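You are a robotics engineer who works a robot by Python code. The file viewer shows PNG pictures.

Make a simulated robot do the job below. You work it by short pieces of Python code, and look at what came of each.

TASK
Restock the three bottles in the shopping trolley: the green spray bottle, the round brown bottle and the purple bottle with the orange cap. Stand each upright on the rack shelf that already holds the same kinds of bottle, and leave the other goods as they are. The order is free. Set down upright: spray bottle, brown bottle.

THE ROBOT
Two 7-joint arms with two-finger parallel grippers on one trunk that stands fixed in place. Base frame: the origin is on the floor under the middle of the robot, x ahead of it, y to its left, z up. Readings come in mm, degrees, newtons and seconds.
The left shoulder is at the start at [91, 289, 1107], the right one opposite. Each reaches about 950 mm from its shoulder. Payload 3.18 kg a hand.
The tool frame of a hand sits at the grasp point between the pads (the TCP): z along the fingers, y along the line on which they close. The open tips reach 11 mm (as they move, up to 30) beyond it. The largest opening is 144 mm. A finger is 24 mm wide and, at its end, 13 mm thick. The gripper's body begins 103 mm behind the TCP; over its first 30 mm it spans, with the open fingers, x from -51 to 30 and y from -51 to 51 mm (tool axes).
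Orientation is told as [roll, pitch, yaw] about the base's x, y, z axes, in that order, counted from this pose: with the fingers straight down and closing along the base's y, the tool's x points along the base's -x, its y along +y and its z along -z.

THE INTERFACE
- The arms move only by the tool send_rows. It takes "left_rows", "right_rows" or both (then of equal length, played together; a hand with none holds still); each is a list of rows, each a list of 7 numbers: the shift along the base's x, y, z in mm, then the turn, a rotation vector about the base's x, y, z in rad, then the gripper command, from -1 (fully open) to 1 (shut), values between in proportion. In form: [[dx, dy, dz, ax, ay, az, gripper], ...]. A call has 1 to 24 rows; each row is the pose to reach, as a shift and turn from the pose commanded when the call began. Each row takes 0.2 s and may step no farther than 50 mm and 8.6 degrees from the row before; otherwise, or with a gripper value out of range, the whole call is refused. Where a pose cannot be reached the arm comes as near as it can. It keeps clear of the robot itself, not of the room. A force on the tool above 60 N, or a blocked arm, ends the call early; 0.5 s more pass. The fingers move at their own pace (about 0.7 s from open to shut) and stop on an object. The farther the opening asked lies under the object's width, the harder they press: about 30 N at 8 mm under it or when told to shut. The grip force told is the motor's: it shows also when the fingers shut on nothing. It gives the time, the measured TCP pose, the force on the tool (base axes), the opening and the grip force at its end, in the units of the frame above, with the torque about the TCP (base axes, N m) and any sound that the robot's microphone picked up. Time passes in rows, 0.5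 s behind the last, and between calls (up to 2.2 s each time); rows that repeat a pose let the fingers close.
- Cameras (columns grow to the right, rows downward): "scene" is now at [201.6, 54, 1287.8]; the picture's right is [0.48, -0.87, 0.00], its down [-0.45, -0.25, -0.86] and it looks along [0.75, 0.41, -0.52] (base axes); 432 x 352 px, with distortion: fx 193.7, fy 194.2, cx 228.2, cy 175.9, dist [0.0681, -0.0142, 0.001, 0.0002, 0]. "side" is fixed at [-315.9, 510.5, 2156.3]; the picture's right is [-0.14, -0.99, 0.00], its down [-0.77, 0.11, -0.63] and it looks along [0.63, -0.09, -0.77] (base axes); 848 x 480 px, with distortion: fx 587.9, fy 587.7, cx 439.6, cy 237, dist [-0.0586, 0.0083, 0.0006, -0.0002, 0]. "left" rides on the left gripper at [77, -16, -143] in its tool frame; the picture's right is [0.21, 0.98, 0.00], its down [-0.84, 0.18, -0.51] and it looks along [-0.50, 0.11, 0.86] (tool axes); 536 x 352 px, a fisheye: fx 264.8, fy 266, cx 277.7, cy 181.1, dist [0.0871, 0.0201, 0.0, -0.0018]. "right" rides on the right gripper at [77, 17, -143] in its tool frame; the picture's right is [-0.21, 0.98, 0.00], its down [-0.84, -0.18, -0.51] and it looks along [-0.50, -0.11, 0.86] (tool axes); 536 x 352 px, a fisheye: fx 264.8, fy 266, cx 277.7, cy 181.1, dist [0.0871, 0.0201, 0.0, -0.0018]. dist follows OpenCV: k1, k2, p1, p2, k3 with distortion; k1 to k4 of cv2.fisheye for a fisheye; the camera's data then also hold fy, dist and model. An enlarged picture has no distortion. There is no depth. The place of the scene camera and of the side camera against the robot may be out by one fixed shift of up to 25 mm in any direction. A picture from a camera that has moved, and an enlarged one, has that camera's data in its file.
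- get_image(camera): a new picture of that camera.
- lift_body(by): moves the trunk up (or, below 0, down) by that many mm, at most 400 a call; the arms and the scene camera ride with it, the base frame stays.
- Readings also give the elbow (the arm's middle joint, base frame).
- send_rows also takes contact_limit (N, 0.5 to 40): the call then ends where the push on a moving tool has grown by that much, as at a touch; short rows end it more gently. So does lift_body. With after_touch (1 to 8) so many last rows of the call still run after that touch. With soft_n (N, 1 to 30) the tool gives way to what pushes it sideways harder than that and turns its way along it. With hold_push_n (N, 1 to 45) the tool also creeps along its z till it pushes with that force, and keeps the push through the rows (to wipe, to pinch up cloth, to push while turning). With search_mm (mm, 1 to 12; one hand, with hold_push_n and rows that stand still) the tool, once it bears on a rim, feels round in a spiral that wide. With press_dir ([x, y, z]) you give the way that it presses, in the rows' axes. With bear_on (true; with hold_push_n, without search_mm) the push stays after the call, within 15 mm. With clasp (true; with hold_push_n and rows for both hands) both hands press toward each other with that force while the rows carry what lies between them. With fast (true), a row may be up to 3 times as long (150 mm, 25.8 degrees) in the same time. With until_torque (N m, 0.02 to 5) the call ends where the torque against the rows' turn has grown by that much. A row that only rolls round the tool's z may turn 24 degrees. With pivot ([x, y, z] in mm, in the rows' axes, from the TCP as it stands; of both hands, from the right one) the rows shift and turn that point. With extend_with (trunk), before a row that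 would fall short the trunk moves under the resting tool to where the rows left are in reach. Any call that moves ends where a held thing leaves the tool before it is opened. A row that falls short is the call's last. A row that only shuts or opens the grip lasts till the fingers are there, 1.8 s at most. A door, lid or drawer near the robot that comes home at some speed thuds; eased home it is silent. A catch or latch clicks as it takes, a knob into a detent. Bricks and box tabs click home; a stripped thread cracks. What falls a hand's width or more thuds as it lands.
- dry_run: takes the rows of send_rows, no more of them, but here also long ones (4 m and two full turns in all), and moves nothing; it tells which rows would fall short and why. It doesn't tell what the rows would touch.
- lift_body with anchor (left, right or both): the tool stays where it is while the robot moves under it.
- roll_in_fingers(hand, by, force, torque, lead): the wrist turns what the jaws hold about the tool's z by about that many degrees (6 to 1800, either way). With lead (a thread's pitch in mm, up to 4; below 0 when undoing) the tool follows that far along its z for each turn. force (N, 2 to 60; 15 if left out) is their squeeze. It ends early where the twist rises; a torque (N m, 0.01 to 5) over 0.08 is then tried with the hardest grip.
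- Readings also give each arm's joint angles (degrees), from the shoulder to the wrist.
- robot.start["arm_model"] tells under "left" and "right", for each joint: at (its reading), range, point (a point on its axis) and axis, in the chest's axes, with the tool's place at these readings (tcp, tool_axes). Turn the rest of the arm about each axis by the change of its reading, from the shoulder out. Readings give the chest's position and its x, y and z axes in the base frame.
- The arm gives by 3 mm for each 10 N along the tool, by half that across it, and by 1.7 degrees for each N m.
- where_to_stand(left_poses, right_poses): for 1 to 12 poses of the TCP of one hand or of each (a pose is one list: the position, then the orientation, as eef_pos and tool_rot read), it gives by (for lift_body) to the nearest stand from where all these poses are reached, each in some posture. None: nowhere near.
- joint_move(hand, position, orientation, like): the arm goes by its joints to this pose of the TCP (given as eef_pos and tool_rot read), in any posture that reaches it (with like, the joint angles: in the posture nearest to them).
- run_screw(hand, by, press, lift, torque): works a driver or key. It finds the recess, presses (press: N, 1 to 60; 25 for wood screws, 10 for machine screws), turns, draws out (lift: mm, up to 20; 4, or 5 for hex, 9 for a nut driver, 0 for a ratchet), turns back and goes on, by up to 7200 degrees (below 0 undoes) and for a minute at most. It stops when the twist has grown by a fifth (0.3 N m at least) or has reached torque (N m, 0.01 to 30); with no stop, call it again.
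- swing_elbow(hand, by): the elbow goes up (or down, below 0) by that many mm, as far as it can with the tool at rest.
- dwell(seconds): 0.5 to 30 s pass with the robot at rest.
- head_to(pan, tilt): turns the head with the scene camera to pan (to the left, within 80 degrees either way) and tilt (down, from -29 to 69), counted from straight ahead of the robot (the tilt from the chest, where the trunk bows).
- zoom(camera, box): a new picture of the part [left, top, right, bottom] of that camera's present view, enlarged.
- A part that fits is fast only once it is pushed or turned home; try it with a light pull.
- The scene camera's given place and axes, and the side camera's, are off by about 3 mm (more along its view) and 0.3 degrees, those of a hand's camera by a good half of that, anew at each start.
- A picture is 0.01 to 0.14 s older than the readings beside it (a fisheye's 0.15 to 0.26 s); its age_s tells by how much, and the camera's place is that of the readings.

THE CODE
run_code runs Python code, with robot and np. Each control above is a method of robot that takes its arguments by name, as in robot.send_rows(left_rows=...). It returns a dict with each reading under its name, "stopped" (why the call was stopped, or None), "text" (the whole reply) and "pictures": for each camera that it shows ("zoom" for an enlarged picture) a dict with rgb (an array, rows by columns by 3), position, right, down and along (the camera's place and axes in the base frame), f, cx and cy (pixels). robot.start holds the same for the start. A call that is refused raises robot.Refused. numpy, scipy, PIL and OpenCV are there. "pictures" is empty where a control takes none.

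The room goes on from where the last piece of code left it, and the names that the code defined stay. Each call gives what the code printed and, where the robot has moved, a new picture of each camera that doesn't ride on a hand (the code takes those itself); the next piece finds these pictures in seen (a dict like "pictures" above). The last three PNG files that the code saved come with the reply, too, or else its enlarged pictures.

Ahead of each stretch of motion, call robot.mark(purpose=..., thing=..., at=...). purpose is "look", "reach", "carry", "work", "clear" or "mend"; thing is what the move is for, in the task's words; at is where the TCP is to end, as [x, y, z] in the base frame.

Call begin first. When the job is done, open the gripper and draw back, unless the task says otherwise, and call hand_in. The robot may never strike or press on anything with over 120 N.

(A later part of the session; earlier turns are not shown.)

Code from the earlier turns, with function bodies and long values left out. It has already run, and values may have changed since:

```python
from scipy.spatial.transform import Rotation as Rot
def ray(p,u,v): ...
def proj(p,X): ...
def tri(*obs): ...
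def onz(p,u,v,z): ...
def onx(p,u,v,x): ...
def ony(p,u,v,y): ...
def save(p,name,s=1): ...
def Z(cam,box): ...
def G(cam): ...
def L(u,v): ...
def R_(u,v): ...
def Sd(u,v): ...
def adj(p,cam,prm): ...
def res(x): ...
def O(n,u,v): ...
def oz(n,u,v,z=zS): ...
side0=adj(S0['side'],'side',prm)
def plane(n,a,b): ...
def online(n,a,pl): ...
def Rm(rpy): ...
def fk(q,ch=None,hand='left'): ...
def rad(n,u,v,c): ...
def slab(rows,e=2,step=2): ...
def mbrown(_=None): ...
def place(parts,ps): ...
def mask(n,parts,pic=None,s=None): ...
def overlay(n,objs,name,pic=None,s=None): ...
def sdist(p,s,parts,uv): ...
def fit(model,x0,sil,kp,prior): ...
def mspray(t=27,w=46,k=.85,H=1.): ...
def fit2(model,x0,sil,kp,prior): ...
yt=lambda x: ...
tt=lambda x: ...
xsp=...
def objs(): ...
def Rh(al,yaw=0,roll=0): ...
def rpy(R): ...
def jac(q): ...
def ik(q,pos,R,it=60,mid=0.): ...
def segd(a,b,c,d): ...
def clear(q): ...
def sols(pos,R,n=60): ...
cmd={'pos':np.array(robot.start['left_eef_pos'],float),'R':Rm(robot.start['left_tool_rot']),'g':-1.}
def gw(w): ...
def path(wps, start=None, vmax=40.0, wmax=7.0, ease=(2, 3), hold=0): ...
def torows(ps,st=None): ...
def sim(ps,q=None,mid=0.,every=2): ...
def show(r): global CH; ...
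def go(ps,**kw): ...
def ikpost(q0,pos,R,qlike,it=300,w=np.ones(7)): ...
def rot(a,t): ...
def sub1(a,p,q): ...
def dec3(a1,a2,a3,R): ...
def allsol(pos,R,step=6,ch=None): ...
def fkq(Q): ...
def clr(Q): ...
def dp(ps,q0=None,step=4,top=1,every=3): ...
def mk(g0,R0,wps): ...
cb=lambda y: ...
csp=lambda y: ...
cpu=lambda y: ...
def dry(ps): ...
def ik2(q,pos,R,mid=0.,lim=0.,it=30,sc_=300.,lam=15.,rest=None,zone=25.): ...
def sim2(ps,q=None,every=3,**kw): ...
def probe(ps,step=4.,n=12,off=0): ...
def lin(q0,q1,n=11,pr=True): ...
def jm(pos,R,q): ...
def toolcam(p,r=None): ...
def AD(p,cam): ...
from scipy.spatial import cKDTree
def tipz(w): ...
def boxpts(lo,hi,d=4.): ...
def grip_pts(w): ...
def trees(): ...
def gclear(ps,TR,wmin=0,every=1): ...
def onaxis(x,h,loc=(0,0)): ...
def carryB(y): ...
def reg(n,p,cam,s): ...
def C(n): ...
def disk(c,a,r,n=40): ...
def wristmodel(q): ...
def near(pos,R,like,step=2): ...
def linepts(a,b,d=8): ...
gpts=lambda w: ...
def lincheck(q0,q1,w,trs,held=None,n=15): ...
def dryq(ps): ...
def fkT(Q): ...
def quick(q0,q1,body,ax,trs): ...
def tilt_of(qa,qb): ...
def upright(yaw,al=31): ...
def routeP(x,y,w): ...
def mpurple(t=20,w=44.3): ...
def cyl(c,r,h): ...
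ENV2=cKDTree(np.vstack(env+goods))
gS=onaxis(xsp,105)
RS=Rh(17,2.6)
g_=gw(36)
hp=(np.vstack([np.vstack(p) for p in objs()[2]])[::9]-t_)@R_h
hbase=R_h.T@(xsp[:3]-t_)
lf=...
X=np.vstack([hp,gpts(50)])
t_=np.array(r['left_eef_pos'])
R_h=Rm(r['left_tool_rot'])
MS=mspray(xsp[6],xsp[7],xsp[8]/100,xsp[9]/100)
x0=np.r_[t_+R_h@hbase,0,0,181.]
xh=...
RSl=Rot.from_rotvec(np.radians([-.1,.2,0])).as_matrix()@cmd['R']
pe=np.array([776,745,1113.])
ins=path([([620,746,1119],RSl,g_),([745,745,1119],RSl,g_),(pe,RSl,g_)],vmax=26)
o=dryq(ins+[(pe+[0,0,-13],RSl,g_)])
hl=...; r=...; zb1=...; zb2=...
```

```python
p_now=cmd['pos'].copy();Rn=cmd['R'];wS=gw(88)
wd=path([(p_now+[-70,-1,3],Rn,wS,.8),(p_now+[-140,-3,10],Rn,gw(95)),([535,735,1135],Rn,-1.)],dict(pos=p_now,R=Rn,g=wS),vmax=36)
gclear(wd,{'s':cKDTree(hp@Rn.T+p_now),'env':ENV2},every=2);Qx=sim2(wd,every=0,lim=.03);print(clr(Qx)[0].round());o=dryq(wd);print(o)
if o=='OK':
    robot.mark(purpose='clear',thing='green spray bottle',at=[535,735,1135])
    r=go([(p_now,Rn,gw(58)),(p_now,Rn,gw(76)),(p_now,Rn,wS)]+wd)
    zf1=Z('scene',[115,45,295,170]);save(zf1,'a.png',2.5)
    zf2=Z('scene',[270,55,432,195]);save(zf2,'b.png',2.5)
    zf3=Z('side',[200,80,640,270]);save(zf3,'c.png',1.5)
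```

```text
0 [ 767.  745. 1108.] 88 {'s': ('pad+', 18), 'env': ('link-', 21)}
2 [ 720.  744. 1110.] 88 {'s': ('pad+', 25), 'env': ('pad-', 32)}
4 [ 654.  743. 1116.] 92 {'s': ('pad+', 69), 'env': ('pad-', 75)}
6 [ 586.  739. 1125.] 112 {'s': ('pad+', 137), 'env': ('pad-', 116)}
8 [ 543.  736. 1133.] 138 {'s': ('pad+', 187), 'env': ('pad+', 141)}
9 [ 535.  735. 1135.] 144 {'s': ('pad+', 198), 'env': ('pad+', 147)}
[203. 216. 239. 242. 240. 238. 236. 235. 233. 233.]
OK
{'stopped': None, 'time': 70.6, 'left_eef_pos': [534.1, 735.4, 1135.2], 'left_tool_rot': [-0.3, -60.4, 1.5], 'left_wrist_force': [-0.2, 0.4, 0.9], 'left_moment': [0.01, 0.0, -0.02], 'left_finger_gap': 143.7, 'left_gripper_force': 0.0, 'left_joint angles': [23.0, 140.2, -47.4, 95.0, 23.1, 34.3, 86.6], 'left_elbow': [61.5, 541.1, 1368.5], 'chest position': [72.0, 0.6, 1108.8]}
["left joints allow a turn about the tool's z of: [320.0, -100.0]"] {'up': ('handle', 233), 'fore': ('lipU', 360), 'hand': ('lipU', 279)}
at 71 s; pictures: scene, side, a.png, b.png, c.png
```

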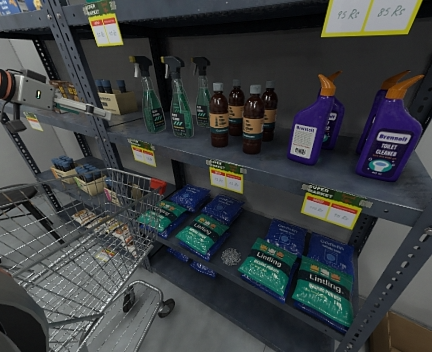

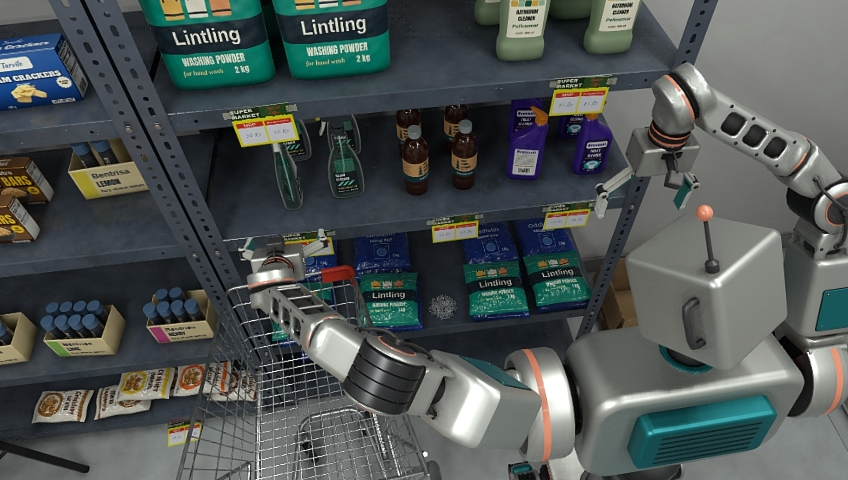

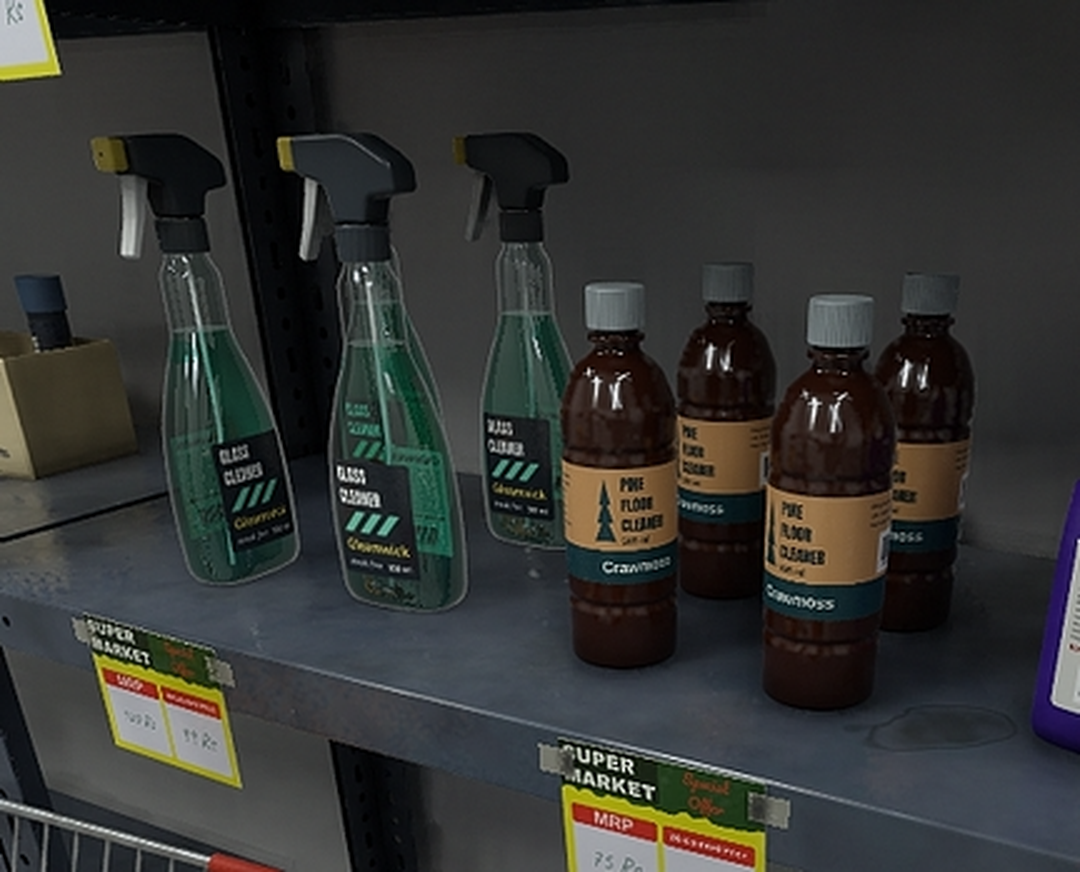

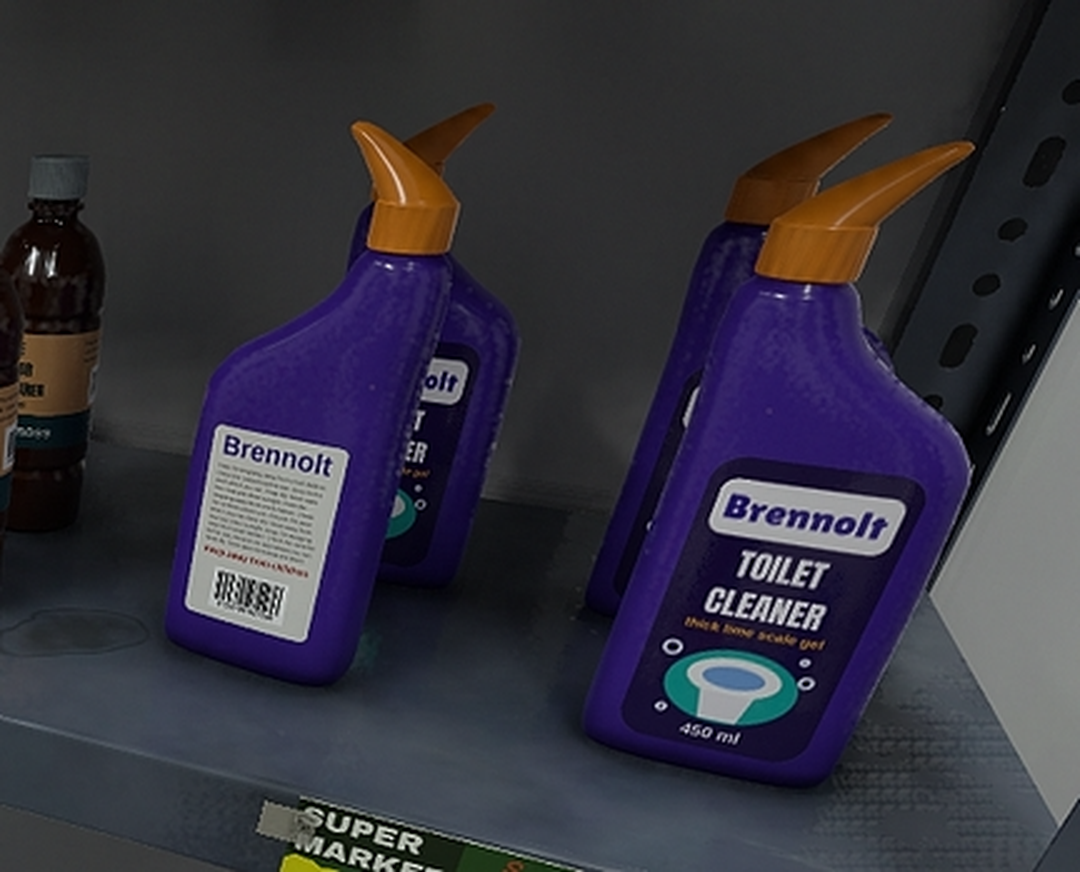

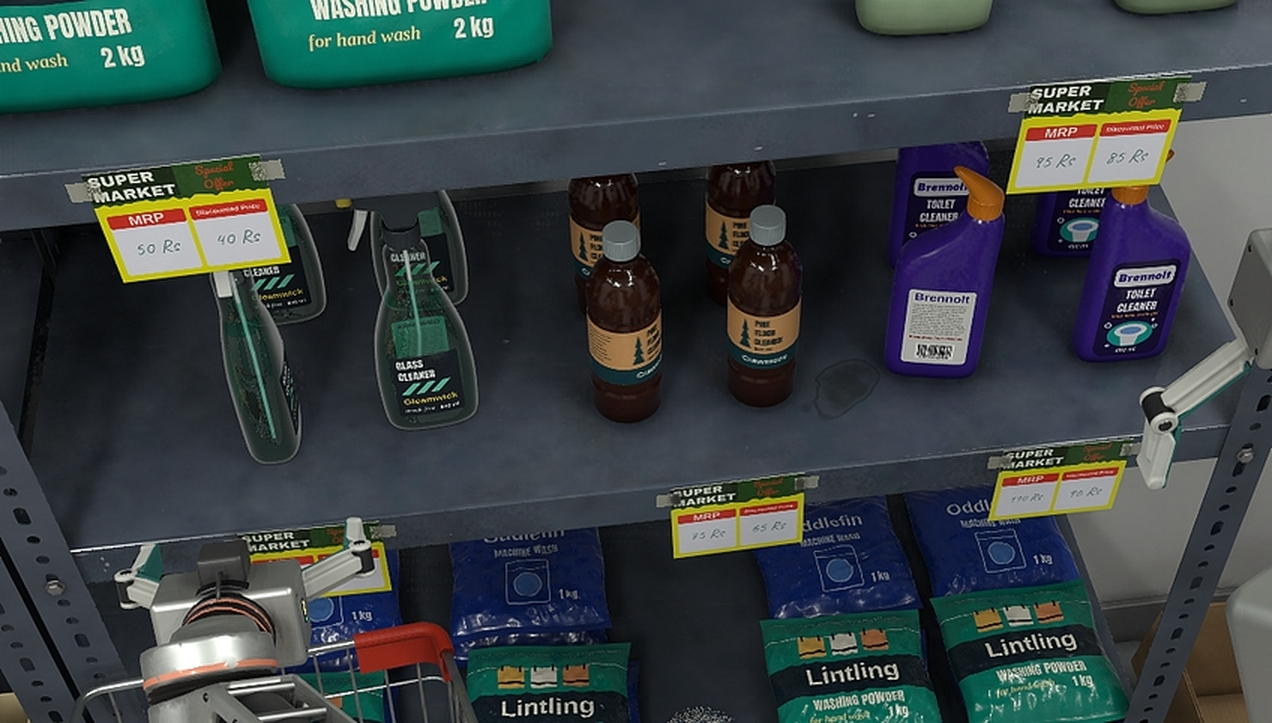

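Request:
hand_in()

```text
Handed in.
```

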